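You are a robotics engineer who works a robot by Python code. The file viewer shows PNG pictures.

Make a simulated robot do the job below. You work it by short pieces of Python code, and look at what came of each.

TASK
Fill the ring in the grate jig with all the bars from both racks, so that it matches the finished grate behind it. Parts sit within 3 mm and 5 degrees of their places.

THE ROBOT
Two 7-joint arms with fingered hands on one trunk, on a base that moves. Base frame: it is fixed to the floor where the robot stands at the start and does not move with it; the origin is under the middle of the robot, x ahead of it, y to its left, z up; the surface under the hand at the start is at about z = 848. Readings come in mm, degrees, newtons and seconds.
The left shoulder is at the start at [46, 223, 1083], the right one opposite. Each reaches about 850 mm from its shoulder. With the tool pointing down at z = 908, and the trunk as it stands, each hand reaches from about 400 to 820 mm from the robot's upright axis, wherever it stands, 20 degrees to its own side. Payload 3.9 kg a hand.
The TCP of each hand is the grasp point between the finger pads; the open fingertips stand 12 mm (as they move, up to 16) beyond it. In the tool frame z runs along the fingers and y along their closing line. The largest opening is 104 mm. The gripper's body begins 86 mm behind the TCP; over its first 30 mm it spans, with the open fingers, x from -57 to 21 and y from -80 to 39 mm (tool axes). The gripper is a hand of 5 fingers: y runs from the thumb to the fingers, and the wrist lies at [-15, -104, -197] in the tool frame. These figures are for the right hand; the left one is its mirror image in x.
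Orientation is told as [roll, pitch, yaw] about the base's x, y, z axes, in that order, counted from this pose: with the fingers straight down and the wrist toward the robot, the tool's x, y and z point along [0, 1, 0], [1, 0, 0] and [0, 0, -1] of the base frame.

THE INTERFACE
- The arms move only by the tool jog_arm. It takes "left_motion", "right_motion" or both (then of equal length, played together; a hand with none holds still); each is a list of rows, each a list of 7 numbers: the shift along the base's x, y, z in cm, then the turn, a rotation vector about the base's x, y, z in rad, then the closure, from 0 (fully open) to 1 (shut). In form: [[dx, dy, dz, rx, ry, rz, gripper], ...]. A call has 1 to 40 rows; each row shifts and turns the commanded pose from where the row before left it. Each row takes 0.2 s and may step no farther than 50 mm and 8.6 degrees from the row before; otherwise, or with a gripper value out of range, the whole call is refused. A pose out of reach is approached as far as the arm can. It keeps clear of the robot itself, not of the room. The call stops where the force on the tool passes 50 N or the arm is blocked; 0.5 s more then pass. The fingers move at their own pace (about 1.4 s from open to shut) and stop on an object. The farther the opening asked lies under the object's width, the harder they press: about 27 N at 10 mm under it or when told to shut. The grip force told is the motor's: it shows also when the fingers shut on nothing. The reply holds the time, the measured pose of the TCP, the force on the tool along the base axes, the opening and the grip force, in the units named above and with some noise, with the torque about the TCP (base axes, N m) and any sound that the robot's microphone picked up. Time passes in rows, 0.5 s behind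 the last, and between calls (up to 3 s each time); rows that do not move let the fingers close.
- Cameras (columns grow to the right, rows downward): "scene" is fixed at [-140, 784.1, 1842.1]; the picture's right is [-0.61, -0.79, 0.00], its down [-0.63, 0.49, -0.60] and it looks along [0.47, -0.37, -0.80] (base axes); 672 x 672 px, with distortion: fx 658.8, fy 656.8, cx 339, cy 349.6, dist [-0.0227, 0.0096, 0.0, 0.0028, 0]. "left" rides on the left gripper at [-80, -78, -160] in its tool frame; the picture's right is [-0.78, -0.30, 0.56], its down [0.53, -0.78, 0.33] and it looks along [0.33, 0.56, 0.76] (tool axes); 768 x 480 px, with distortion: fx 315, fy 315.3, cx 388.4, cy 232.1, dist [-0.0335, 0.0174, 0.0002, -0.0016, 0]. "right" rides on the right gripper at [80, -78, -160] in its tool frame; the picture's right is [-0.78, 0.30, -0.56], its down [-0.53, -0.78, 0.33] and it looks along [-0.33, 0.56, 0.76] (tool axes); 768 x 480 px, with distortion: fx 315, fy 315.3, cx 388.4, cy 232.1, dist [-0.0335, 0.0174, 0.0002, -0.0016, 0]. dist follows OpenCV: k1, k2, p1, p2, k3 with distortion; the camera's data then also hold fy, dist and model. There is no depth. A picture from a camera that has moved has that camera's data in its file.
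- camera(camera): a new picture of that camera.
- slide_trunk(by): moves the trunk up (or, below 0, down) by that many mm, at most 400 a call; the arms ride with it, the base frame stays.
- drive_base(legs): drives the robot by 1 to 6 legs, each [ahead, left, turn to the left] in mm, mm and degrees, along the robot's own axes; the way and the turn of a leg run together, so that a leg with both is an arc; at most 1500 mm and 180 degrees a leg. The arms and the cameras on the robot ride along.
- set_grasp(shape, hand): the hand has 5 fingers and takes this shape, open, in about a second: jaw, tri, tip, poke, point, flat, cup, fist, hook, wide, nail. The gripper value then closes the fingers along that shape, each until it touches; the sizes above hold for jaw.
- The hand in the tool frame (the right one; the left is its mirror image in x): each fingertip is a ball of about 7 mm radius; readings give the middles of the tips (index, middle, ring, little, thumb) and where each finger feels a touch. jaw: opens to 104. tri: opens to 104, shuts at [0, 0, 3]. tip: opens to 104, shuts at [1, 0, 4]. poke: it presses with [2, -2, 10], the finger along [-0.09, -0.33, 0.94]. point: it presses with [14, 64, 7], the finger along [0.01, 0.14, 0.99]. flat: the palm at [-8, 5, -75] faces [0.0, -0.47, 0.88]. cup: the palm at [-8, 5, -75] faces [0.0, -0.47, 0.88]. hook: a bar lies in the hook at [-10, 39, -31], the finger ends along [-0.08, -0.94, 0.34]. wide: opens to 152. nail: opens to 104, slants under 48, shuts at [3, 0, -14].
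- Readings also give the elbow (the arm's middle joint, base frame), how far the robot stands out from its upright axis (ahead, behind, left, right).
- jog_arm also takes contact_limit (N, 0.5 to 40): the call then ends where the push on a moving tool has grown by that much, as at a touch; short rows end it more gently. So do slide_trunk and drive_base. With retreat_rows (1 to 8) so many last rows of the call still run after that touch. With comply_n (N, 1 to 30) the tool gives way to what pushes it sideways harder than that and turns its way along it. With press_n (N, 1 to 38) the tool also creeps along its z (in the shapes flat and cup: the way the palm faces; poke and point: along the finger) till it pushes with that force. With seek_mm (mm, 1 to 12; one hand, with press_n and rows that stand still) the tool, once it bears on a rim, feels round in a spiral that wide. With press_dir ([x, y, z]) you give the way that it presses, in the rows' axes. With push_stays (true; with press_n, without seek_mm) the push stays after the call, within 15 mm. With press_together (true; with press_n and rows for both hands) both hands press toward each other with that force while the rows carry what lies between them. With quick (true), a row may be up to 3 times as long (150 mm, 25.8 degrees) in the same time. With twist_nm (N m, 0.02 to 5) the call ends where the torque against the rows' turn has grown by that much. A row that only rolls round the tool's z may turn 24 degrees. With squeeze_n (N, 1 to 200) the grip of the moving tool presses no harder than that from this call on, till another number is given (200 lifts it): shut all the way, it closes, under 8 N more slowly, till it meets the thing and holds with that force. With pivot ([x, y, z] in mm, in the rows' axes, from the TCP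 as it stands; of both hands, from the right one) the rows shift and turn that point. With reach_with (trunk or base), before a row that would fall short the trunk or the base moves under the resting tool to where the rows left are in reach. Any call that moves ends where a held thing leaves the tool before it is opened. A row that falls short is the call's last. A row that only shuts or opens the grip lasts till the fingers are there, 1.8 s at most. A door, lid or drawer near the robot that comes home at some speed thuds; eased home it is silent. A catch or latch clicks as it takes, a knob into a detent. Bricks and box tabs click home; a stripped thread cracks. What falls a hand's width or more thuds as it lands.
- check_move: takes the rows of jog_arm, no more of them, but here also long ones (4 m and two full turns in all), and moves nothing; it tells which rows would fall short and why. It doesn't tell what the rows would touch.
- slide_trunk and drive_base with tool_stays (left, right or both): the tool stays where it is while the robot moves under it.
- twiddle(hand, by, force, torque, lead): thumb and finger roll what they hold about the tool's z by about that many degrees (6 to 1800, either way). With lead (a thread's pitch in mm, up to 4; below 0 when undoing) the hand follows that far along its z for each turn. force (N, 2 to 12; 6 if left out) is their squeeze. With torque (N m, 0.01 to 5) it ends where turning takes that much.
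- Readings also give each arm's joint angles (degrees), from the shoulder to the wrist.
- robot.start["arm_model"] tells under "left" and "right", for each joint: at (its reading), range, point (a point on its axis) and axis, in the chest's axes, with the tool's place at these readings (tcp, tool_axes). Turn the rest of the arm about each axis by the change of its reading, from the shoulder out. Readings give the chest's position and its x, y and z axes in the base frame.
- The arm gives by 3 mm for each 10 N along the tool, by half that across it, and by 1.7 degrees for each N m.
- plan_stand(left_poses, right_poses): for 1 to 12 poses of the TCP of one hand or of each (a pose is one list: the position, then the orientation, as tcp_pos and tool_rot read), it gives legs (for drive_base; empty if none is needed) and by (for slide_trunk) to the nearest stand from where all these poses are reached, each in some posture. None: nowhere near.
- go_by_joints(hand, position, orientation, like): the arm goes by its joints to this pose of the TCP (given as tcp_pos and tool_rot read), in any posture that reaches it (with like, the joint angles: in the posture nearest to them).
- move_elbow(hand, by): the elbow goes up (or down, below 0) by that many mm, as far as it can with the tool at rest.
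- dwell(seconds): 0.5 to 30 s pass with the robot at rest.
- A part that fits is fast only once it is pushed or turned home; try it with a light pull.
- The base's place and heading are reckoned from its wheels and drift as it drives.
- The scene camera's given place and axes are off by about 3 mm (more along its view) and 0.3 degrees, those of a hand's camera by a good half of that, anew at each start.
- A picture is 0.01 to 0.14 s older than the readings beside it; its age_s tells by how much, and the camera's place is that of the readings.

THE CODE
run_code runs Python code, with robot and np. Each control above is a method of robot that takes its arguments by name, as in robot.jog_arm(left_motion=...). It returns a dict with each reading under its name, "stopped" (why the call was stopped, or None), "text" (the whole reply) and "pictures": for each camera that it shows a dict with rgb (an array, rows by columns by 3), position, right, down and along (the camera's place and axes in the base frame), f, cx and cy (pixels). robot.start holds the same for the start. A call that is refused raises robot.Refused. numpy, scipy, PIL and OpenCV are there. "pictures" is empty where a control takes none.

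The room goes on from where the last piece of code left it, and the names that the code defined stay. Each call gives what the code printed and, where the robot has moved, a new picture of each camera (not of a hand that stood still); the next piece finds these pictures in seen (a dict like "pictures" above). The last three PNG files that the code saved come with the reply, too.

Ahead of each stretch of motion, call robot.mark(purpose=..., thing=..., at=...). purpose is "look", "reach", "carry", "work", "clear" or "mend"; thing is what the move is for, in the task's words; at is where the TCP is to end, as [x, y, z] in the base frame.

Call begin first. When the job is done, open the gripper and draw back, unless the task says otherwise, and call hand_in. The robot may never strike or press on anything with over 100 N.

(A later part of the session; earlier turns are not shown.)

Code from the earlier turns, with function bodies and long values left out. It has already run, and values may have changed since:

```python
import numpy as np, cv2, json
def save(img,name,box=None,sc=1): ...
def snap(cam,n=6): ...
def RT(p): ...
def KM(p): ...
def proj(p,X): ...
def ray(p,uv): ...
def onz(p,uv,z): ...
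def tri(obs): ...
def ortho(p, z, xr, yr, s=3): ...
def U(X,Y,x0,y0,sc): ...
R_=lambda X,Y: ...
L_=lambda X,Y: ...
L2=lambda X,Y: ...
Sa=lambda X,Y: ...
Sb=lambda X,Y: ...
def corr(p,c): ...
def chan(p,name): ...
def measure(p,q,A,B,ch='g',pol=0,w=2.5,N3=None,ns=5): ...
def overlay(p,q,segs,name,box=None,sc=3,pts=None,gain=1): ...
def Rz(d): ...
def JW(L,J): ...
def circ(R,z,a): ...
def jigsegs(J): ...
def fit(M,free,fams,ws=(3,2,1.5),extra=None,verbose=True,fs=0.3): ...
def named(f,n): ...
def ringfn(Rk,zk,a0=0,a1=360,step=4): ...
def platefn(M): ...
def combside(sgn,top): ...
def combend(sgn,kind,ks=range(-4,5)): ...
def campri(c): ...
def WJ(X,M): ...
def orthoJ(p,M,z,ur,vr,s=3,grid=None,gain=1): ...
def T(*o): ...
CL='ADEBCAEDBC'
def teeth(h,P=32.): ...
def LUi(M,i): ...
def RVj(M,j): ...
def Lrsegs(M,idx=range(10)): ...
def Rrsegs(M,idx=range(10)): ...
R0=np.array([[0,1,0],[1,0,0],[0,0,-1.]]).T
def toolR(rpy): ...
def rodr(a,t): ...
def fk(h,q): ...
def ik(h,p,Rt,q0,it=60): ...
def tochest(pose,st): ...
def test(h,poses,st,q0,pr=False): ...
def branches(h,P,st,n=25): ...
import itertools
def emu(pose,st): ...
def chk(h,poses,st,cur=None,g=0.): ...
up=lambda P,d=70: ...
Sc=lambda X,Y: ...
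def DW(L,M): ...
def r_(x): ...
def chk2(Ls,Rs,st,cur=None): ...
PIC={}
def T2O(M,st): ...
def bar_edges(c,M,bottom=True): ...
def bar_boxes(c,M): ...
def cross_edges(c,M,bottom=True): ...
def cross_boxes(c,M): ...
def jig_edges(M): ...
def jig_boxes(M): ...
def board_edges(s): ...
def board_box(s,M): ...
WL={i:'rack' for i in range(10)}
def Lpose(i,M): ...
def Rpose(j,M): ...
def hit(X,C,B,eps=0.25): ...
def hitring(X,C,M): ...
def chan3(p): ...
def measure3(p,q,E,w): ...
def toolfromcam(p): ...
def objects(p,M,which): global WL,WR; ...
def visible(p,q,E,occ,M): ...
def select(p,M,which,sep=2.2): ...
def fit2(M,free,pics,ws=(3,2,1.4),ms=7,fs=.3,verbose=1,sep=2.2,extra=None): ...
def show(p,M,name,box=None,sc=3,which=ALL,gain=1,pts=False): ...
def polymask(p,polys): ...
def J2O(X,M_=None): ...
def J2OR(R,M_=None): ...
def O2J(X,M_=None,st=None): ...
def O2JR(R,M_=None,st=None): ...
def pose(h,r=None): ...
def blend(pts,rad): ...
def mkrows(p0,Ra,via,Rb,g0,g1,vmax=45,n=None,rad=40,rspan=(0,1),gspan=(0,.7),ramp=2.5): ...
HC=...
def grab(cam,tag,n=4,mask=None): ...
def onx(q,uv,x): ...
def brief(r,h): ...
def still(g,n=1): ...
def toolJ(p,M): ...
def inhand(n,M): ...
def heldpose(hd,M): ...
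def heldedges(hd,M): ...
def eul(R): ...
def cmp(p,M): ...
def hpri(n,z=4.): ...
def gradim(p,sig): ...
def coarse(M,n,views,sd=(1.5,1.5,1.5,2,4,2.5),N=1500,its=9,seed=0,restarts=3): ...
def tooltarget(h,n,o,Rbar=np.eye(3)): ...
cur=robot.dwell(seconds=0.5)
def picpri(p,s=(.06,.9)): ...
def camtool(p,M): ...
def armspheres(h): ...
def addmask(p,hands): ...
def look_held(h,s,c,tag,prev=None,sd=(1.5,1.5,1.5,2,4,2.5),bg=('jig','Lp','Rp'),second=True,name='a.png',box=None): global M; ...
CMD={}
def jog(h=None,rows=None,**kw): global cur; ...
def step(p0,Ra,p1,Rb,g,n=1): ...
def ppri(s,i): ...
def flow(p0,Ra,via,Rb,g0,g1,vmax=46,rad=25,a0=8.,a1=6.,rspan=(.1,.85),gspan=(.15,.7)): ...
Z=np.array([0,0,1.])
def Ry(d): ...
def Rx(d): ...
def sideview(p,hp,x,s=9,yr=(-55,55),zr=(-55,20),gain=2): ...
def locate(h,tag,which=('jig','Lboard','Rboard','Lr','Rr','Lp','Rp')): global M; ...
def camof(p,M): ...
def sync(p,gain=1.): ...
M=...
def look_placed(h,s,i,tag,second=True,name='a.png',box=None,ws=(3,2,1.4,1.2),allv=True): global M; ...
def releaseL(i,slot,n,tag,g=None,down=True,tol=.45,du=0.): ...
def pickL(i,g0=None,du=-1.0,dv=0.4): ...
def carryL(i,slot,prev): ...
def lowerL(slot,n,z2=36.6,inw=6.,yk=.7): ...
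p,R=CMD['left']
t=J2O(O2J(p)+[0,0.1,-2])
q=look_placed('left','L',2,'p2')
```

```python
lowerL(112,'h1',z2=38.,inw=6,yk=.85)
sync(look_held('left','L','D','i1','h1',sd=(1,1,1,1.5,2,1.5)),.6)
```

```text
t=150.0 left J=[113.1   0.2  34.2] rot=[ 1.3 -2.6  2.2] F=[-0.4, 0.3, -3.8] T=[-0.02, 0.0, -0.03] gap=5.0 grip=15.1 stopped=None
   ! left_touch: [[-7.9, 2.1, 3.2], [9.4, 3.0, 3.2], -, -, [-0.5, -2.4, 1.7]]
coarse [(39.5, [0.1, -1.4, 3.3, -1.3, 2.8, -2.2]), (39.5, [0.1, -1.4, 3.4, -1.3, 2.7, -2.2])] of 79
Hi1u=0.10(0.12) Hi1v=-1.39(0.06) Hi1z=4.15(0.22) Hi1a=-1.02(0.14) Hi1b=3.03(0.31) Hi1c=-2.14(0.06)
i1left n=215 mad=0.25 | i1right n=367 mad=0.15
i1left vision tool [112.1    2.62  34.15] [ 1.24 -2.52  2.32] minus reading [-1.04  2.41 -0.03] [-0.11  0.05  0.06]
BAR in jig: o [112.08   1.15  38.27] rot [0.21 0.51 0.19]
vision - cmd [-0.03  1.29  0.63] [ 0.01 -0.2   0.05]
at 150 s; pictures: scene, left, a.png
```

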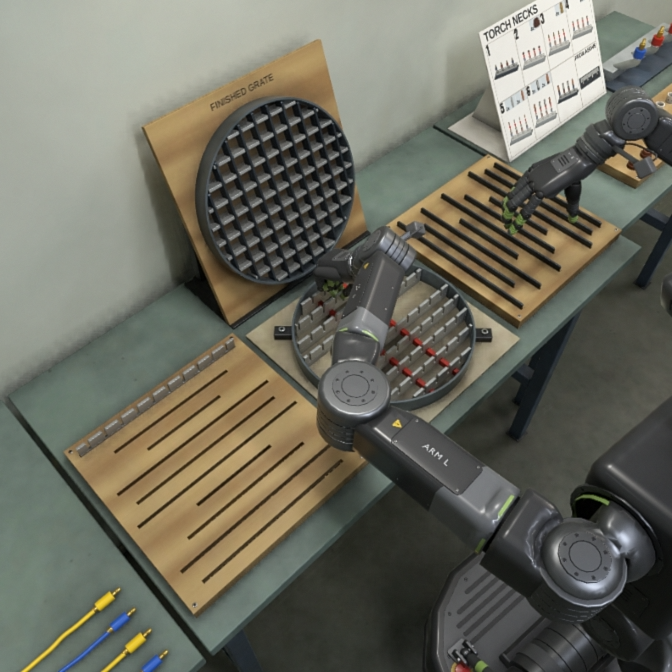

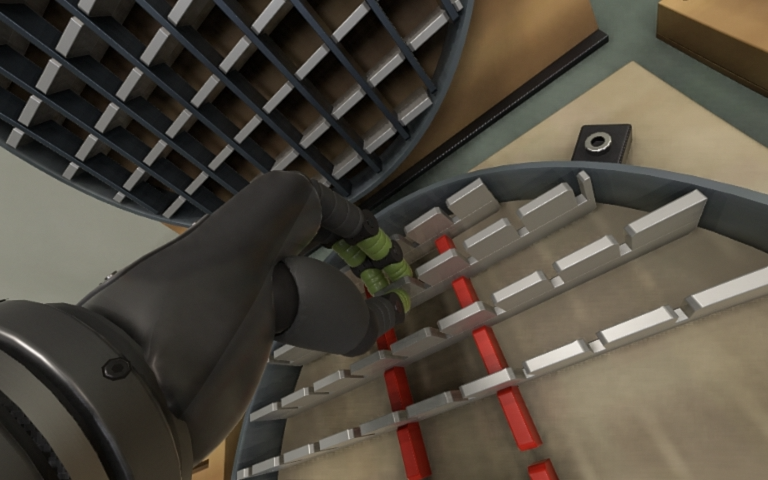

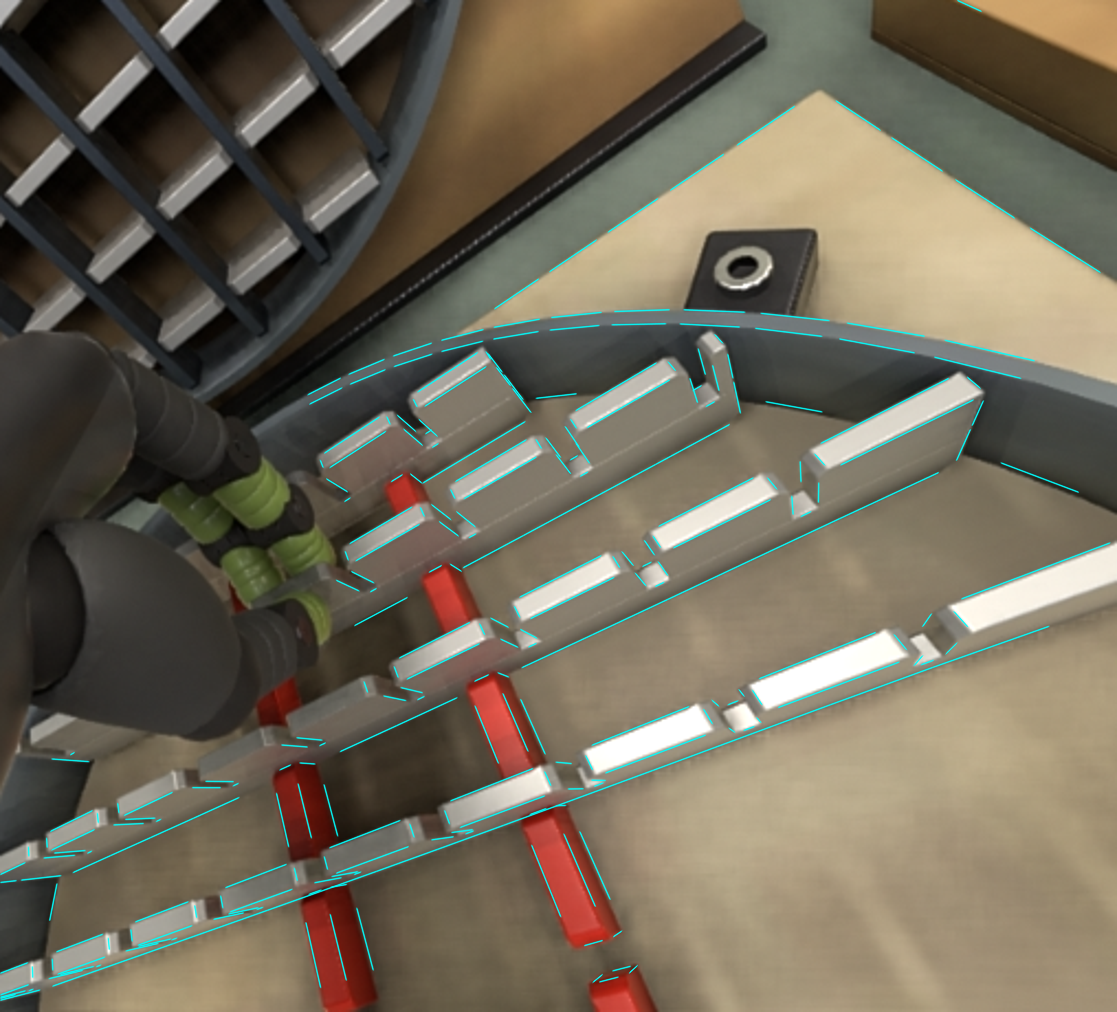

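```python
p,R=CMD['left'];t=J2O(O2J(p)+[-.4,-.8,-1.3])
r=jog('left',step(p,R,t,R,1,1)+still(1,1)+still(.897,1));WL[1]=112
q=look_placed('left','L',1,'p1');sync(q)
assert abs(M['Lp1v'])<1.3 and abs(M['Lp1z'])<1
M.update(HNc=-.7)
pickL(0,du=-0.8,dv=-.2)
carryL(0,16,'N')
sync(look_held('left','L','A','h0','N',sd=(2,2,2,2,4,3)))
```

```text
t=151.1 left J=[110.9   0.5  33.1] rot=[ 1.3 -2.6  2.3] F=[1.0, -0.8, -0.4] T=[-0.01, 0.02, 0.0] gap=8.8 grip=0.1 stopped=None
   ! left_mean force: [0.49, 0.19, -1.74]
   ! right_mean force: [0.0, -0.35, 0.06]
Lp1u=-0.27(0.14) Lp1v=-0.13(0.08) Lp1z=0.27(0.20) Lp1a=-0.01(0.08) Lp1b=-0.86(0.24) Lp1c=0.22(0.08) Lp2v=0.07(0.10) Lp3v=0.14(0.08) Lp4v=0.03(0.07) Lp5v=0.60(0.16) Lp6v=0.85(0.21) Lp7v=0.23(0.18) Lp8v=-0.91(0.16) Lp9v=0.33(0.18)
p1left n=223 mad=0.28 | p1right n=366 mad=0.14
vision - cmd [-0.45  0.44  0.94] [ 0.03 -0.19 -0.  ]
t=155.8 left J=[168.8 382.5  34.9] rot=[0.  0.2 0.2] F=[-0.3, -0.3, 0.1] T=[-0.04, 0.0, 0.0] gap=9.6 grip=0.1 stopped=None
K0left vision tool [167.21 384.95  36.41] [0.07 0.23 0.26] minus reading [-1.62  2.45  1.53] [0.07 0.03 0.04]
vision - cmd [ 0.41 -0.    0.19] [0.07 0.23 0.26]
t=157.1 left J=[168.8 382.6  34.5] rot=[0.  0.2 0.2] F=[0.6, 0.3, 0.2] T=[-0.02, -0.02, 0.01] gap=7.6 grip=14.7 stopped=None
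   ! left_mean force: [0.06, 0.22, 0.15]
   ! left_touch: [[-7.5, 4.3, 3.0], [9.3, 4.5, 2.5], -, -, [-0.3, -1.5, 1.2]]
   ! right_mean force: [-0.12, -0.11, 0.11]
[[-7.9, 7.4, 3.1], [9.3, 9.0, 2.2], [-0.5, -6.7, 0.8]]
G0left vision tool [166.79 384.84  36.07] [0.05 0.26 0.28] minus reading [-2.05  2.25  1.6 ] [0.05 0.06 0.06]
vision - cmd [-0.34 -0.1  -0.3 ] [-0.    0.07  0.07]
finger places on the bar [-8.2  9. ]
t=162.3 left J=[17.1 -3.5 76.2] rot=[ 0.1 -2.1  0.5] F=[0.6, -0.9, -3.6] T=[-0.01, 0.02, 0.01] gap=2.8 grip=14.3 stopped=None
   ! left_mean force: [0.03, -0.07, -4.11]
   ! left_touch: [[-9.1, 1.5, 2.8], [7.2, 2.9, 3.7], -, -, [0.0, -1.5, 3.3]]
   ! right_mean force: [-0.14, 0.12, -0.1]
[103.7, 21.8, -92.3, 93.4, 57.4, -82.3, 80.8]
coarse [(67.2, [-0.3, 0.2, 2.4, -0.9, 2.6, -2.9]), (67.2, [-0.3, 0.2, 2.6, -0.8, 2.6, -2.9])] of 124
Hh0u=0.01(0.17) Hh0v=0.21(0.06) Hh0z=2.19(0.33) Hh0a=-1.07(0.16) Hh0b=2.65(0.18) Hh0c=-3.01(0.08)
h0left n=402 mad=0.23 | h0right n=335 mad=0.14
h0left vision tool [16.66 -1.27 76.08] [-0.01 -1.99  0.48] minus reading [-0.48  2.28 -0.09] [-0.12  0.11 -0.05]
BAR in jig: o [16.59 -1.06 78.27] rot [-1.04  0.65 -2.54]
vision - cmd [ 1.52 -1.26 -0.58] [-0.01  0.31 -0.22]
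at 162 s; pictures: scene, left, c.png, a.png
```

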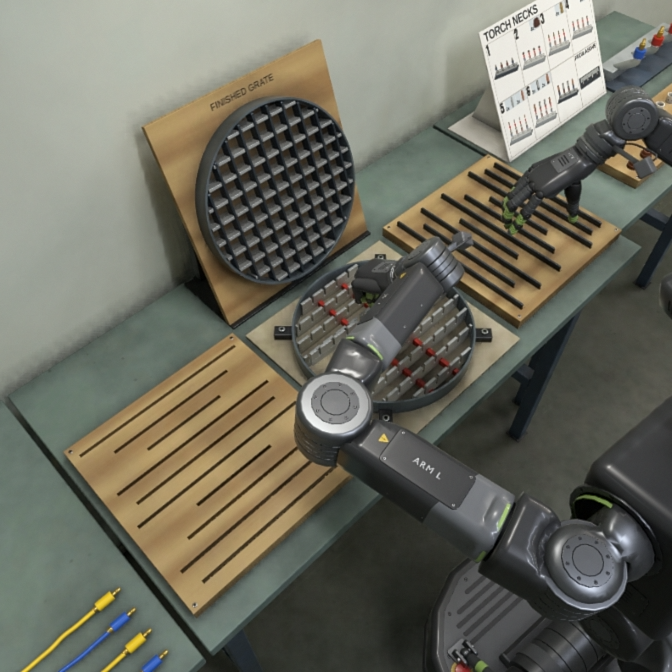

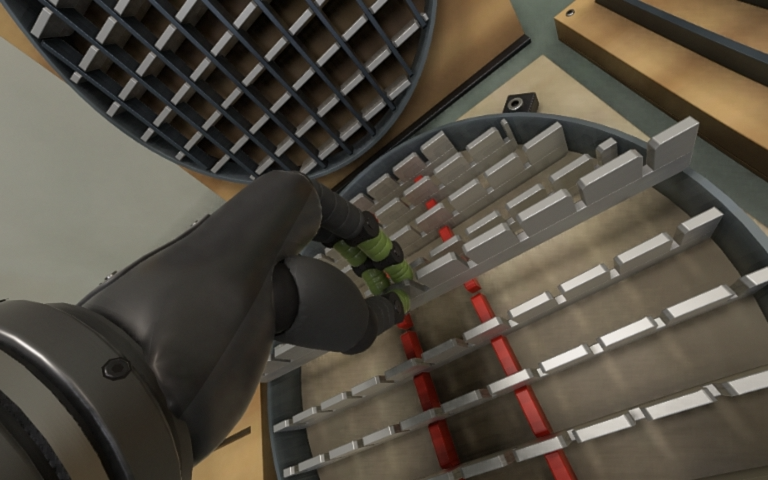

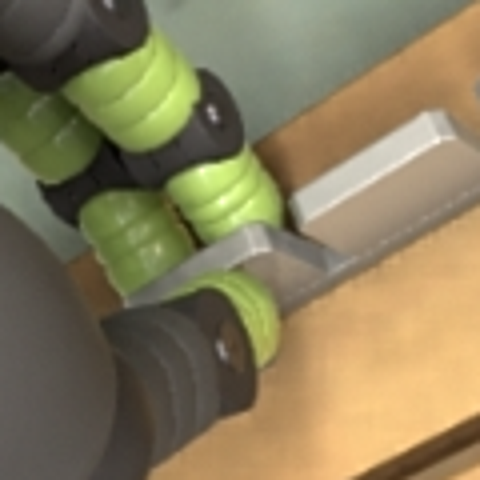

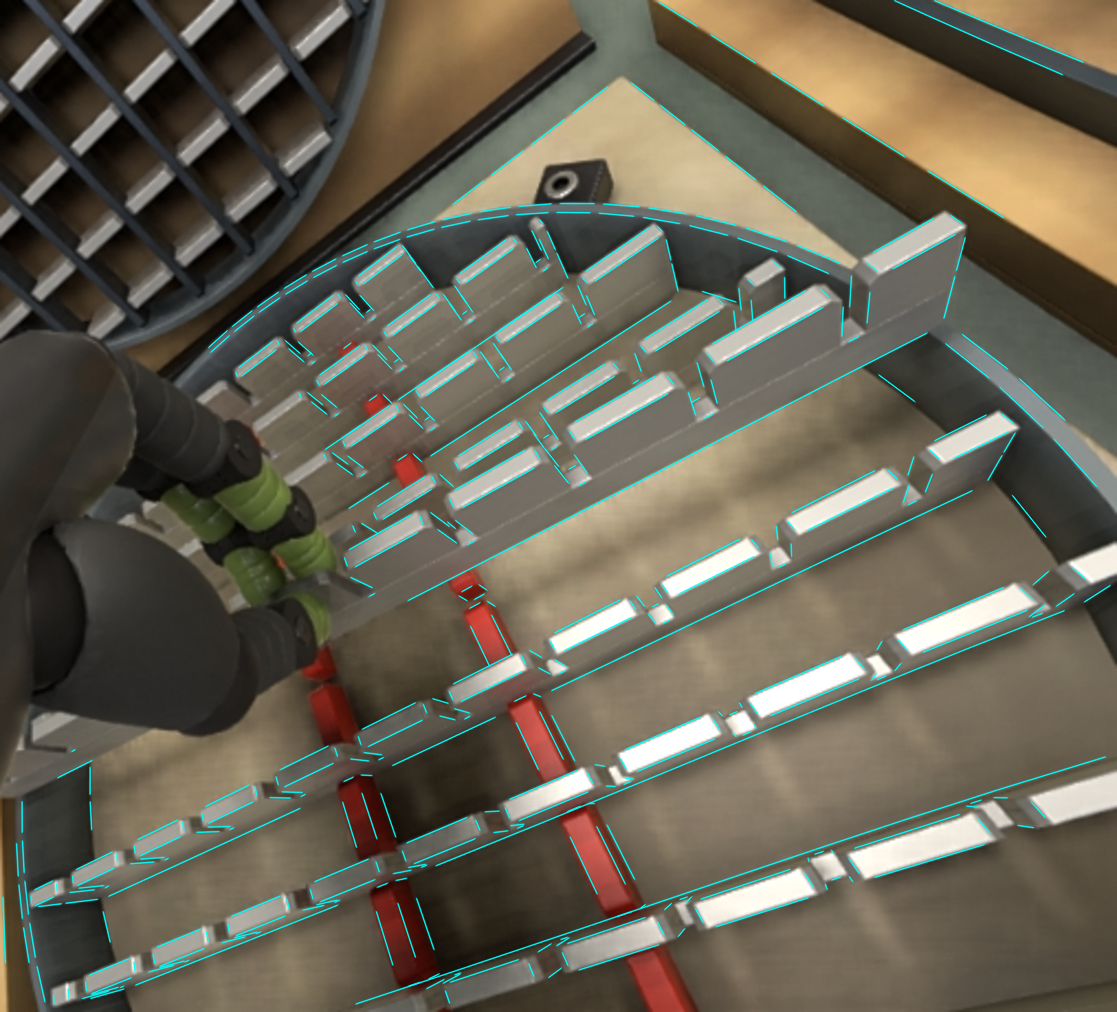

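```python
CMD['left']=(J2O(O2J(CMD['left'][0])+[-.4,.6,0]),CMD['left'][1])
lowerL(16,'h0',z2=36.8,inw=2,yk=.8)
sync(look_held('left','L','A','i0','h0',sd=(1,1,1,1.5,2,1.5)),.6)
```

```text
t=165.3 left J=[17.4 -2.1 32.7] rot=[ 0.9 -2.6  2.4] F=[-0.6, 0.6, -3.3] T=[0.01, -0.01, -0.04] gap=4.0 grip=14.7 stopped=None
   ! left_touch: [[-8.1, 2.9, 2.9], [8.0, 2.5, 2.7], -, -, [-0.3, -1.8, 1.4]]
coarse [(51.5, [0.2, 0.0, 1.2, -1.3, 5.6, -2.0]), (51.5, [0.2, 0.1, 1.3, -1.3, 5.5, -2.0])] of 110
Hi0u=0.46(0.20) Hi0v=0.34(0.07) Hi0z=1.73(0.40) Hi0a=-1.78(0.20) Hi0b=2.89(0.29) Hi0c=-2.36(0.10)
i0left n=328 mad=0.29 | i0right n=320 mad=0.14
i0left vision tool [16.3  -0.73 34.16] [ 0.95 -2.6   2.57] minus reading [-1.1   1.33  1.48] [-0.01 -0.02  0.12]
BAR in jig: o [16.66 -0.41 35.91] rot [-0.84  0.27  0.19]
vision - cmd [ 0.19 -0.57 -0.45] [-0.11  0.05  0.07]
at 165 s; pictures: scene, left, a.png
```

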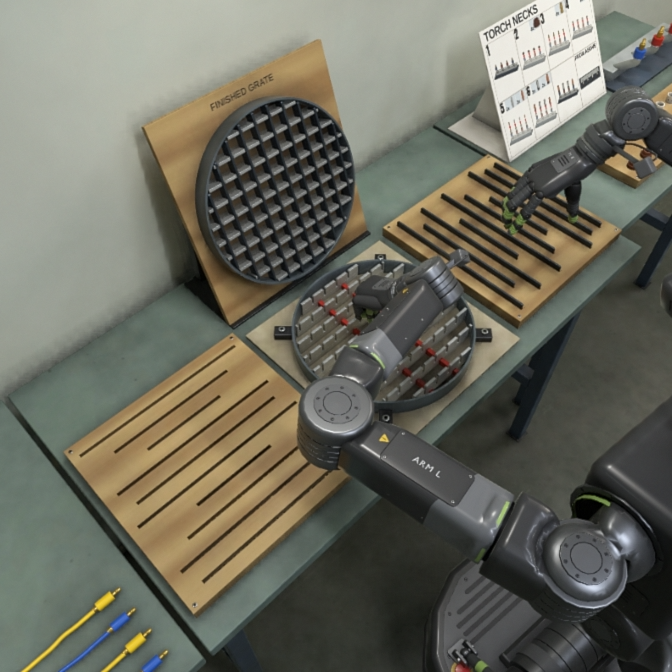

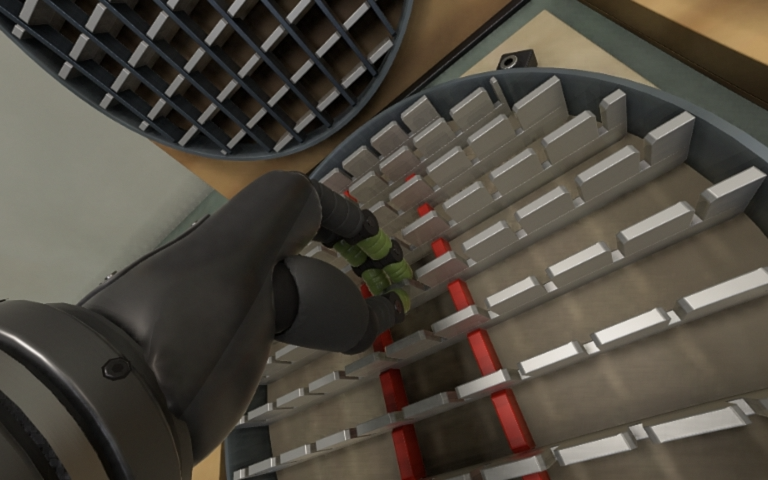

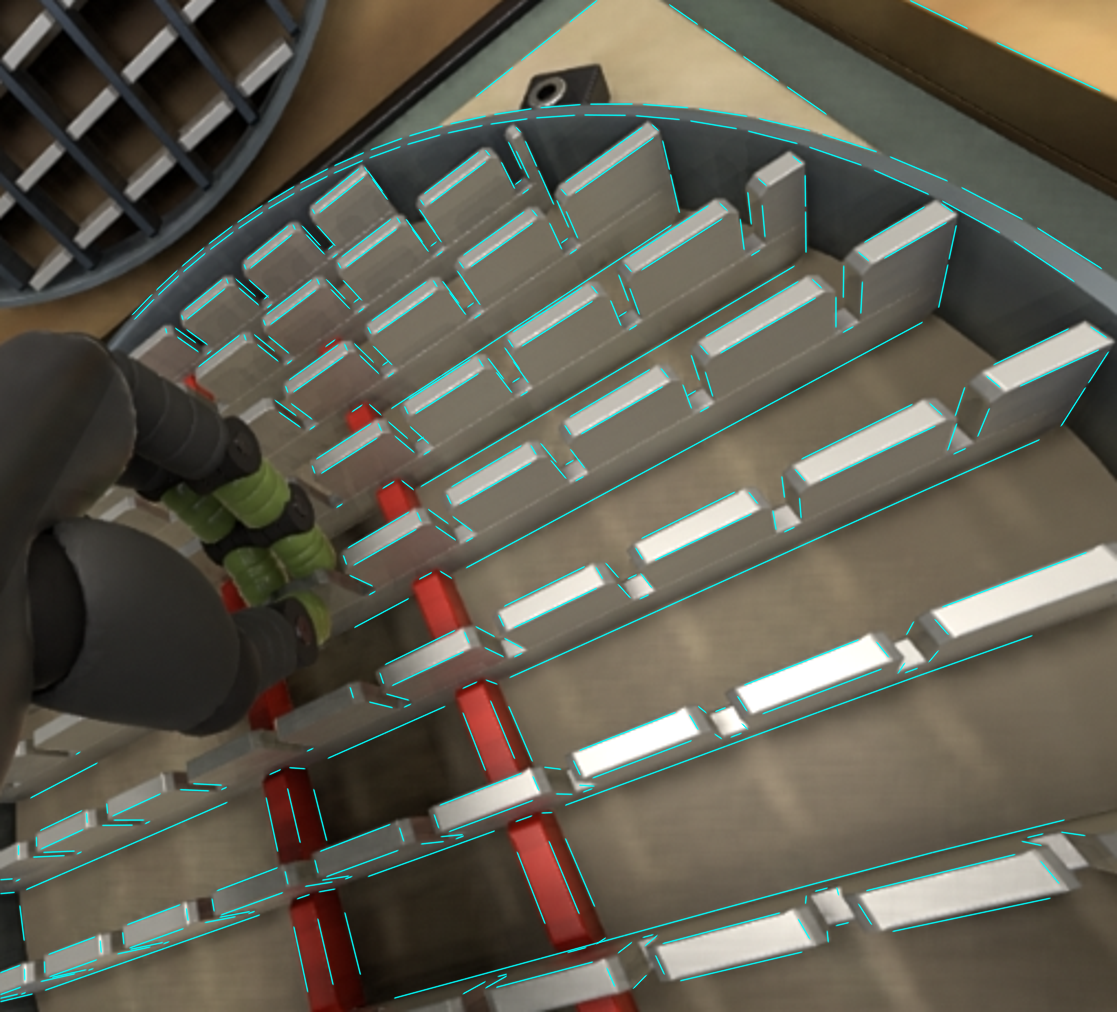

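```python
p,R=CMD['left'];t=J2O(O2J(p)+[-.6,.5,0])
r=jog('left',step(p,R,t,R,1,1)+still(.895,1));WL[0]=16
q=look_placed('left','L',0,'p0',name=None);sync(q)
ps=[PIC[k] for k in 'p0left p0right p1left p3left p5left p6left h5left h6left h0left h3left'.split()]
fr={}
for p in ps:fr.update(picpri(p,(.12,1.2)))
for k in range(10):fr.update(ppri('L',k))
M=fit2(M,fr,[(p,('jig','Lp')) for p in ps],ws=(1.8,1.3),sep=2.5,ms=5,verbose=0)
def table():
    for k in sorted(range(10),key=lambda k:WL[k]):print(WL[k],CL[k],' '.join('%s=%5.2f(%.2f)'%(c,M.get(f'Lp{k}{c}',0),M['_sd'].get(f'Lp{k}{c}',0)) for c in'uvzbc'))
table()
```

```text
t=166.4 left J=[15.4 -1.1 35.1] rot=[ 0.9 -2.7  2.4] F=[0.1, 0.1, 0.0] T=[-0.02, 0.0, 0.03] gap=8.4 grip=0.2 stopped=None
Lp0u=0.05(0.15) Lp0v=0.35(0.07) Lp0z=0.16(0.20) Lp0a=-0.06(0.09) Lp0b=-0.61(0.21) Lp0c=0.41(0.07) Lp1v=-0.19(0.09) Lp2v=0.09(0.12) Lp3v=0.05(0.07) Lp4v=-0.01(0.08) Lp5v=0.66(0.06) Lp6v=0.85(0.21) Lp7v=0.09(0.18) Lp8v=-1.06(0.07) Lp9v=0.03(0.07)
p0left n=347 mad=0.24 | p0right n=315 mad=0.13
vision - cmd [-0.68  0.03  0.76] [-0.17 -0.04 -0.08]
-144 E u=-0.00(0.15) v= 0.20(0.14) z= 0.39(0.26) b=-0.29(0.32) c=-0.27(0.14)
-112 D u=-0.09(0.07) v=-0.02(0.04) z= 0.06(0.10) b= 0.09(0.18) c= 0.04(0.05)
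-80 C u=-0.16(0.04) v=-0.22(0.04) z= 0.05(0.07) b=-0.15(0.10) c= 0.10(0.02)
-48 B u= 0.03(0.04) v=-1.31(0.03) z= 0.06(0.05) b=-0.14(0.10) c= 0.31(0.02)
-16 A u= 0.08(0.04) v= 0.42(0.03) z= 0.21(0.06) b=-0.16(0.10) c= 0.11(0.02)
16 A u= 0.02(0.15) v= 0.17(0.06) z= 0.10(0.21) b=-0.61(0.21) c= 0.39(0.06)
48 B u=-0.50(0.07) v=-0.15(0.04) z= 0.15(0.09) b=-0.64(0.13) c= 0.13(0.03)
80 C u=-0.19(0.07) v=-0.17(0.04) z= 0.09(0.10) b=-0.34(0.13) c= 0.43(0.04)
112 D u=-0.47(0.13) v=-0.34(0.05) z= 0.27(0.15) b=-0.76(0.22) c= 0.22(0.08)
144 E u=-0.19(0.25) v=-0.03(0.09) z= 0.22(0.23) b=-0.85(0.33) c= 0.04(0.17)
at 166 s; pictures: scene, left
```

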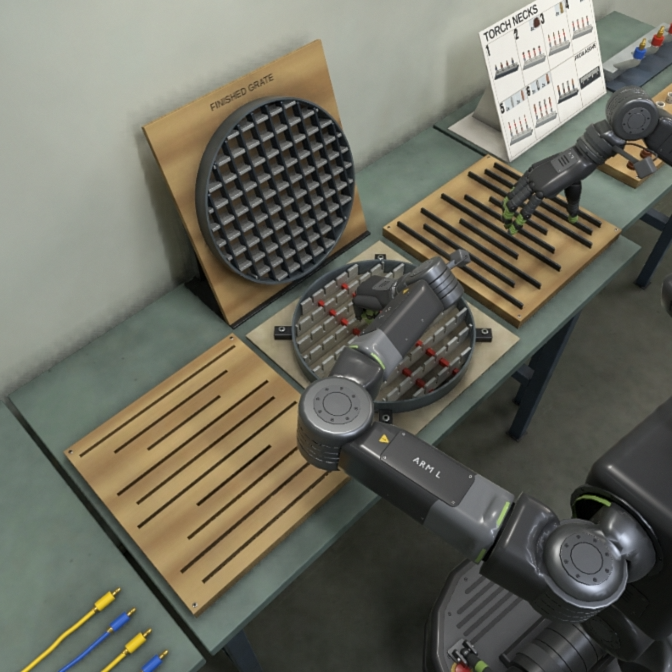

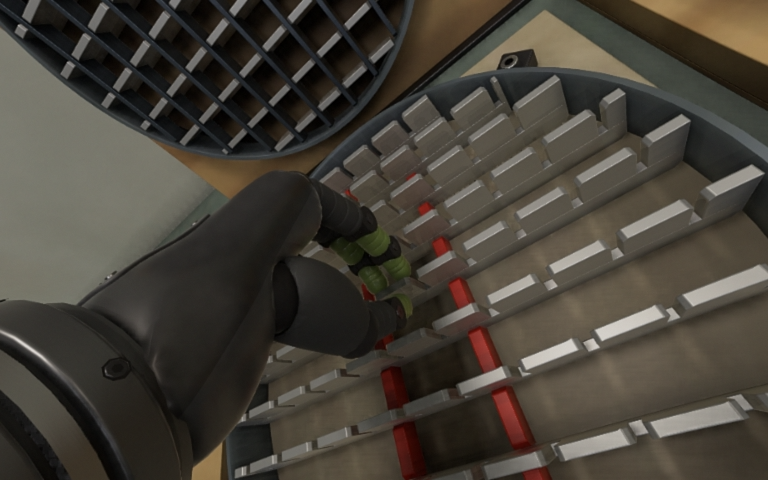

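```python
p,R=CMD['left'];tj=np.array([-49.,-1.2,33.4]);tg=J2O(tj);Rg=J2OR(Ry(-2)@R0);zt=tg[2]+24
rows=flow(p,R,[np.r_[p[:2],zt],np.r_[tg[:2],zt],tg],Rg,.895,.895,rad=12,a0=5,a1=3.5,vmax=22)
robot.mark(purpose='mend',thing='notched bar that lies off centre',at=list(tg.round()))
r=jog('left',rows);assert not r['stopped'] and np.abs(r['left_contact_force']).max()<4
sync(locate('left','m1',('jig','Lp')),.8)
r=jog('left',still(.96,1)+still(1,1),squeeze_n=15);print(r['left_fingertips'])
q=look_placed('left','L',8,'m2');sync(q,.6)
```

```text
t=168.9 left J=[-48.4  -1.4  33.2] rot=[ 0.4 -2.4  0. ] F=[-0.2, 0.5, 0.5] T=[0.01, 0.0, 0.01] gap=12.5 grip=0.0 stopped=None
m1left vision tool [-49.8   -0.2   33.63] [ 0.38 -2.37  0.09] minus reading [-1.37  1.16  0.46] [-0.02  0.03  0.06]
vision - cmd [-0.8   1.    0.23] [ 0.38 -0.37  0.1 ]
t=170.1 left J=[-48.   -1.4  33. ] rot=[ 0.3 -2.5  0. ] F=[-0.1, 0.7, 0.4] T=[0.01, -0.02, -0.02] gap=6.6 grip=15.2 stopped=None
   ! left_mean force: [0.41, 0.4, -0.16]
   ! left_touch: [[-8.1, 3.9, 3.5], [9.1, 3.8, 2.9], -, -, [-0.7, -0.5, 1.0]]
   ! right_mean force: [0.15, 0.12, 0.08]
[[-9.5, 9.4, 2.5], [9.1, 9.3, 3.2], [25.4, -7.3, -63.3], [35.6, -8.2, -68.8], [-0.3, -6.4, 1.6]]
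Lp8u=-0.45(0.15) Lp8v=-1.07(0.06) Lp8z=0.02(0.21) Lp8a=-0.02(0.09) Lp8b=-0.66(0.29) Lp8c=0.23(0.08) Lp0v=0.25(0.06) Lp1v=-0.25(0.10) Lp2v=0.13(0.12) Lp3v=-0.08(0.07) Lp4v=-0.09(0.09) Lp5v=0.50(0.06) Lp6v=0.14(0.09) Lp7v=-0.02(0.06) Lp9v=-0.14(0.06)
m2left n=424 mad=0.22 | m2right n=267 mad=0.14
vision - cmd [ 0.16  0.18 -0.18] [ 0.05 -0.12  0.05]
at 170 s; pictures: scene, left, a.png
```

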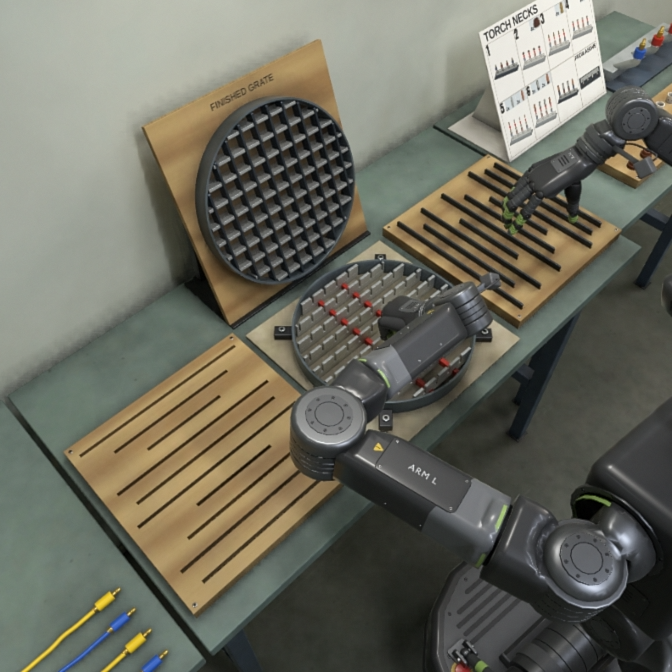

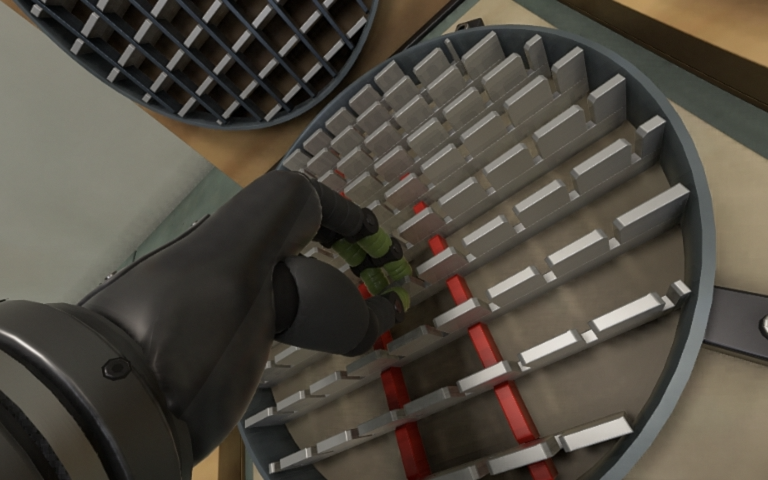

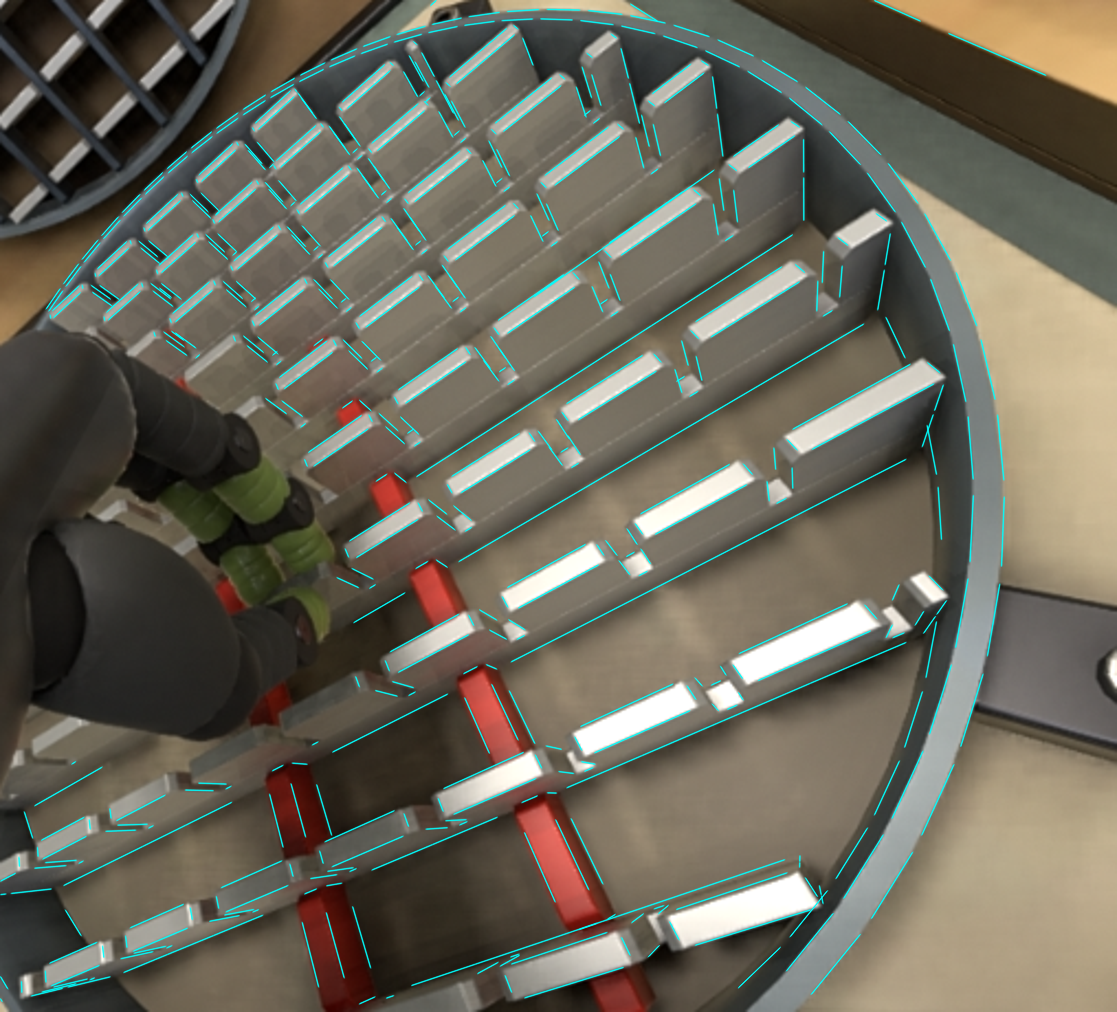

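```python
p,R=CMD['left'];t=J2O(O2J(p)+[.3,1.2,1.2])
r=jog('left',step(p,R,t,R,1,2));M['Lp8v']=0
q=look_placed('left','L',8,'m3',name=None);sync(q,.6)
```

```text
t=170.9 left J=[-48.3  -1.3  33.4] rot=[ 0.4 -2.5 -0.1] F=[0.9, 0.1, -2.8] T=[0.02, -0.05, 0.02] gap=6.5 grip=15.1 stopped=None
   ! left_touch: [[-8.5, 3.6, 3.0], [9.2, 4.3, 2.0], -, -, [-1.7, -1.0, 2.0]]
Lp8u=-0.43(0.16) Lp8v=-1.13(0.06) Lp8z=-0.01(0.21) Lp8a=-0.01(0.09) Lp8b=-0.34(0.29) Lp8c=0.26(0.08) Lp0v=0.26(0.06) Lp1v=-0.23(0.10) Lp2v=0.16(0.13) Lp3v=-0.09(0.08) Lp4v=-0.09(0.09) Lp5v=0.51(0.07) Lp6v=0.11(0.09) Lp7v=-0.00(0.06) Lp9v=-0.12(0.06)
m3left n=422 mad=0.21 | m3right n=268 mad=0.15
vision - cmd [-0.27 -1.06 -0.89] [ 0.04  0.02 -0.02]
at 171 s; pictures: scene
```

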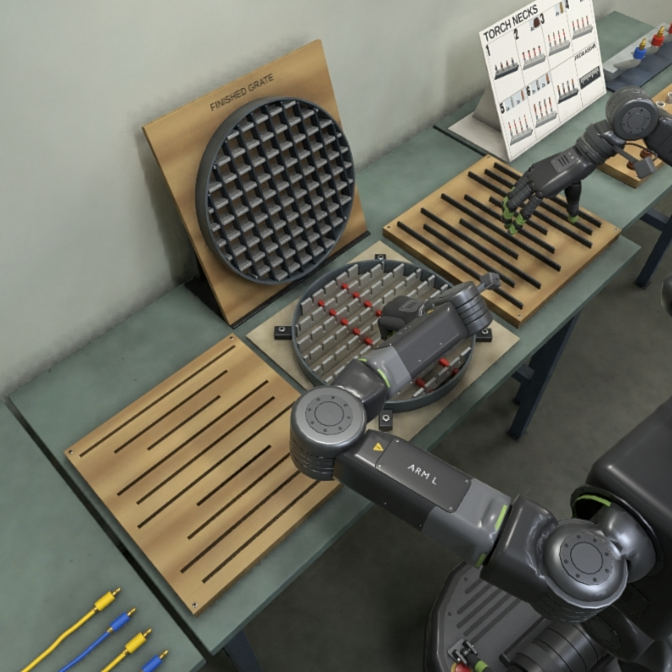

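```python
p,R=CMD['left'];t=J2O(O2J(p)+[.3,.6,1.1])
r=jog('left',step(p,R,t,R,1,1)+still(1,1));M['Lp8v']=-.3
q=look_placed('left','L',8,'m4',name=None);sync(q,.6)
```

```text
t=171.4 left J=[-48.8  -0.2  34.7] rot=[ 0.4 -2.5  0. ] F=[1.0, 0.0, -3.1] T=[-0.01, -0.01, 0.0] gap=3.9 grip=14.9 stopped=None
   ! left_touch: [[-8.4, 3.7, 4.3], [9.5, 3.8, 3.5], -, -, [-0.5, -1.7, 1.3]]
Lp8u=-0.71(0.16) Lp8v=0.21(0.06) Lp8z=0.06(0.21) Lp8a=-0.01(0.09) Lp8b=-0.75(0.29) Lp8c=0.07(0.08) Lp0v=0.26(0.06) Lp1v=-0.22(0.09) Lp2v=0.18(0.12) Lp3v=-0.10(0.07) Lp4v=-0.07(0.08) Lp5v=0.53(0.06) Lp6v=0.09(0.08) Lp7v=0.01(0.06) Lp9v=-0.06(0.06)
m4left n=421 mad=0.21 | m4right n=265 mad=0.15
vision - cmd [-0.27  0.15 -0.87] [-0.   -0.04  0.01]
at 171 s; pictures: scene
```

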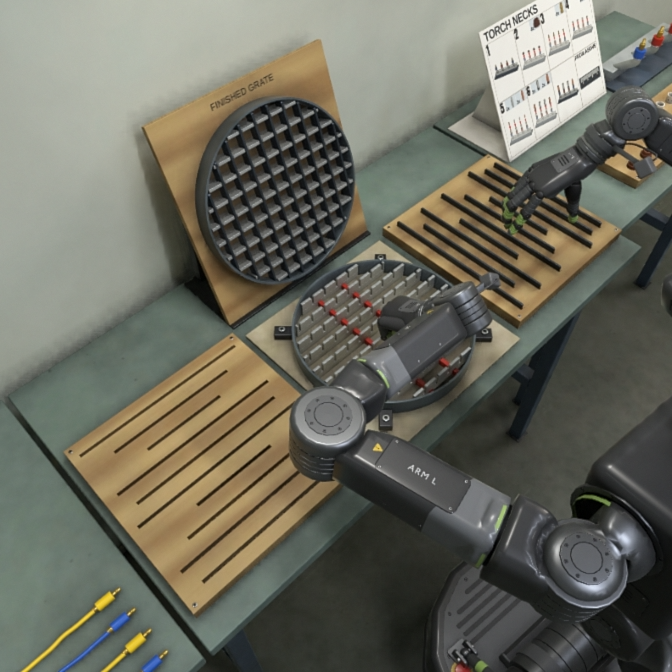

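```python
robot.mark(purpose='clear',thing='notched bar',at=list(J2O([-60,340,190]).round()))
r=jog('left',still(.893,1))
q=look_placed('left','L',8,'m5',name=None);sync(q)
rx,ry,rh=cur['robot x, y, heading'];print(rx,ry,rh)
thO=M['th']+M['S1th']
def JP(u,v,z,yaw):return list(J2O([u,v,z]))+[0,0,thO+yaw]
seq=[]
for vj,vs in((-232,-16),(-368,144),(-538,-144),(-538,80)):
    seq+=[JP(15,vj,75,90),JP(15,vj,28,90),JP(15,vj,80,90),JP(0,vs,80,90),JP(0,vs,35,90),JP(0,vs,75,90)]
for tx,ty in((-20,160),(-10,140),(-20,180)):
    st=(tx-rx,ty-ry,0,0)
    print(tx,ty,test('right',[seq[i] for i in(1,4,10,13,16)],(tx,ty,0,0),cur['right_joint angles'],pr=(ty==160)))
    for park in(JP(-60,340,190,-55),JP(-20,330,170,-60)):
        print('  ',np.round(park),test('left',[park],(tx,ty,0,0),cur['left_joint angles'],pr=(ty==160)),chk2([JP(-48+135,-40,120,0),park],seq[:14],st,cur))
```

```text
t=172.7 left J=[-48.8  -0.2  35.4] rot=[ 0.4 -2.5  0. ] F=[1.1, -0.7, -0.6] T=[0.02, 0.0, -0.02] gap=9.6 grip=0.0 stopped=None
   ! left_mean force: [0.31, -0.15, -1.43]
   ! right_mean force: [-0.22, -0.03, -0.29]
Lp8u=-0.11(0.13) Lp8v=0.28(0.06) Lp8z=0.06(0.20) Lp8a=0.00(0.09) Lp8b=0.12(0.29) Lp8c=0.07(0.07) Lp0v=0.23(0.06) Lp1v=-0.23(0.09) Lp2v=0.14(0.12) Lp3v=-0.10(0.08) Lp4v=-0.09(0.09) Lp5v=0.53(0.06) Lp6v=0.09(0.08) Lp7v=0.00(0.06) Lp9v=-0.08(0.06)
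m5left n=426 mad=0.22 | m5right n=270 mad=0.14
vision - cmd [-0.21  0.17  1.15] [-0.02 -0.03  0.  ]
-154.1 202.8 0.2
[450.  21. 877.   0.   0.  96.] [ 84.  47. -74.  96. 110. -73. -51.] 0.0 elbow [ 259. -289. 1037.]
[411. 234. 884.   0.   0.  96.] [ 89.  19. -80.  95.  97. -64. -24.] 0.0 elbow [ 339. -152. 1042.]
[393. 393. 884.   0.   0.  96.] [ 93.  -7. -85.  73.  96. -58. -19.] 0.0 elbow [ 348.   -3. 1063.]
[ 484. -283.  877.    0.    0.   96.] [  95.   59.  -88.   53.  125.  -97. -100.] 0.0 elbow [ 212. -332. 1077.]
[425. 107. 884.   0.   0.  96.] [ 86.  38. -76. 101. 105. -69. -37.] 0.0 elbow [ 292. -249. 1037.]
-20 160 [42, 42, 16, 18, 43]
[ 312.  581. 1039.    0.    0.  -49.] [110.  98. -72. 110. 120. -88. -30.] 0.0 elbow [  -4.  711. 1083.]
   [ 312.  581. 1039.    0.    0.  -49.] [27] every row is in reach
[ 353.  576. 1019.    0.    0.  -54.] [111.  92. -79. 104. 119. -85. -36.] 0.0 elbow [  31.  712. 1089.]
   [ 353.  576. 1019.    0.    0.  -54.] [30] every row is in reach
-10 140 [43, 40, 13, 20, 41]
   [ 312.  581. 1039.    0.    0.  -49.] [25] every row is in reach
   [ 353.  576. 1019.    0.    0.  -54.] [28] every row is in reach
-20 180 [41, 46, 20, 16, 42]
   [ 312.  581. 1039.    0.    0.  -49.] [28] every row is in reach
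   [ 353.  576. 1019.    0.    0.  -54.] [32] every row is in reach
at 173 s; pictures: scene, left
```

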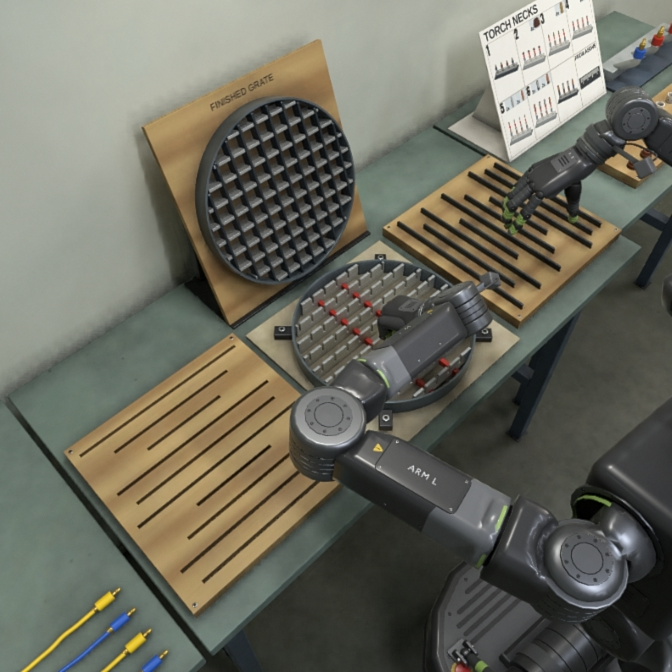

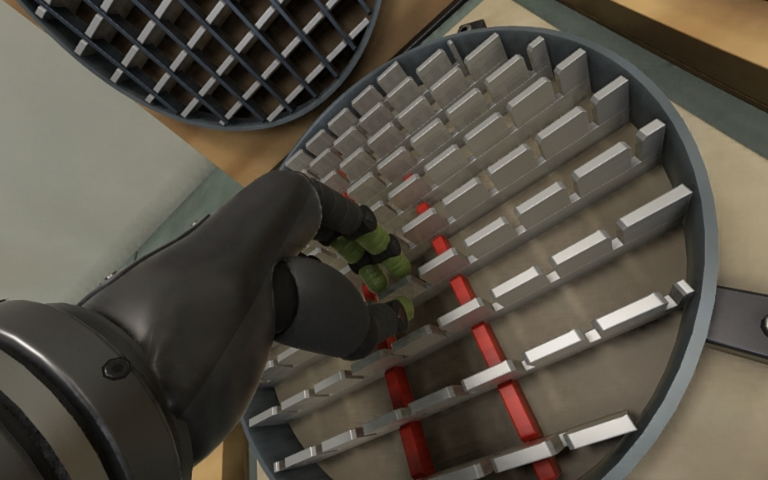

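```python
qt=camtool(PIC['m5left'],M);mk=np.zeros((480,768),np.uint8);cv2.fillPoly(mk,[np.array(HC,np.int32)],1)
pts=np.r_[circ(168,36,np.radians(np.arange(0,360,10))),circ(90,36,np.radians(np.arange(0,360,20)))];out=[]
for u,v,z,yaw in itertools.product((-100,-60,-20,20),(300,330,360),(150,180,210,240),(-70,-55,-40,-25,-10)):
    R=Rz(yaw)@R0;uv=proj(qt,(pts-[u,v,z])@R);ok=(uv[:,0]>3)&(uv[:,0]<764)&(uv[:,1]>3)&(uv[:,1]<476)
    ii=np.clip(uv.round().astype(int),0,[767,479]);ok&=mk[ii[:,1],ii[:,0]]==0
    out.append((round(ok.mean(),2),-round(np.linalg.norm(R@qt['position']+[u,v,z-36])),u,v,z,yaw))
for o in sorted(out,reverse=True)[:14]:print(o,test('left',[JP(*o[2:])],(-20,160,0,0),cur['left_joint angles']))
```

```text
(np.float64(1.0), -505, -100, 300, 210, -55) [25]
(np.float64(1.0), -507, 20, 300, 240, -70) [20]
(np.float64(1.0), -511, -60, 300, 240, -55) [22]
(np.float64(1.0), -526, -100, 300, 240, -55) [20]
(np.float64(1.0), -528, 20, 330, 240, -70) [17]
(np.float64(1.0), -536, -20, 330, 240, -70) [16]
(np.float64(1.0), -544, -100, 330, 240, -55) [18]
(np.float64(1.0), -549, -60, 360, 210, -70) [16]
(np.float64(1.0), -557, -20, 360, 240, -70) [13]
(np.float64(1.0), -567, -60, 360, 240, -70) [11]
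(np.float64(0.98), -499, -20, 300, 240, -55) [23]
(np.float64(0.96), -495, -20, 300, 210, -70) [23]
(np.float64(0.96), -515, -20, 300, 240, -70) [19]
(np.float64(0.96), -516, -20, 330, 210, -70) [20]
at 173 s; pictures: none, as the robot has not moved
```

```python
D=np.array([134.,-43.,0]);tg=J2O([-90,310,210])-D;p,R=CMD['left'];Rg=J2OR(Rz(-55)@R0)
rows=flow(p,R,[p+55*Z,tg],Rg,.893,.893,rad=40,a0=8,a1=10,rspan=(.1,1))
c=robot.check_move(left_motion=rows)['text'].split('\n')[0];print(len(rows),c);assert c.startswith('every')
robot.mark(purpose='clear',thing='notched bars in the ring',at=list(tg.round()))
r=jog('left',rows);assert not r['stopped']
robot.mark(purpose='reach',thing='cross bar in the right rack',at=list(J2O([15,-232,28]).round()))
cur=robot.drive_base(legs=[[134,-43,0]]);print(cur['text'])
cur=robot.set_grasp(shape='tri',hand='right');print(cur['right_fingertips'],cur['right_tcp_pos'],cur['right_tool_rot'])
```

```text
16 every row is in reach
t=176.9 left J=[-217.4  366.3  208.8] rot=[ -0.2   0.2 -55. ] F=[0.8, 0.1, -0.4] T=[0.0, 0.0, 0.0] gap=10.8 grip=0.0 stopped=None
time: 178.7
left_tcp_pos: [293.1, 546.7, 1056.7]
left_tool_rot: [-0.3, 0.3, -48.4]
left_contact_force: [0.1, -0.3, 0.1]
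left_torque: [0.01, -0.05, 0.0]
left_finger_gap: 10.8
left_grip_force: 0.1
left_shape: tri
left_fingertips: [[-8.1, 11.9, 3.8], [9.7, 12.9, 3.7], [24.9, -6.5, -56.6], [35.7, -9.5, -62.2], [0.3, -12.3, 2.9]]
left_joint angles: [115.4, 97.7, -71.0, 116.2, 121.2, -90.1, -21.0]
left_elbow: [0.3, 714.0, 1082.1]
right_tcp_pos: [471.7, -83.8, 1029.9]
right_tool_rot: [0.2, -0.1, 65.0]
right_contact_force: [0.4, -0.3, -0.1]
right_torque: [0.0, 0.01, -0.01]
right_finger_gap: 103.9
right_grip_force: 0.1
right_shape: jaw
right_fingertips: [[6.1, 58.4, 3.6], [-10.2, 59.5, 3.9], [-28.0, 59.1, 0.7], [-42.9, 57.3, -19.2], [-0.1, -59.5, 1.9]]
right_joint angles: [97.4, 59.0, -63.8, 95.0, 109.3, -83.0, -25.2]
right_elbow: [213.3, -330.5, 1093.9]
trunk travel left (down, up): [-205.0, 186.0]
robot x, y, heading: [-20.0, 161.8, 0.4]
stands out: [564.0, 413.0, 613.0, 569.0]
chest position: [-12.1, 161.2, 1089.2]
chest axes: [[0.992, 0.0036, -0.1262], [-0.0036, 1.0, -0.0003], [0.1262, 0.0007, 0.992]]
[[8.8, 58.1, 3.0], [-9.6, 59.3, 3.9], [-25.4, -7.6, -53.3], [-36.0, -8.4, -57.1], [-0.1, -59.5, 1.9]] [472.5, -84.4, 1030.3] [0.1, -0.1, 65.0]
at 180 s; pictures: scene, right, left
```

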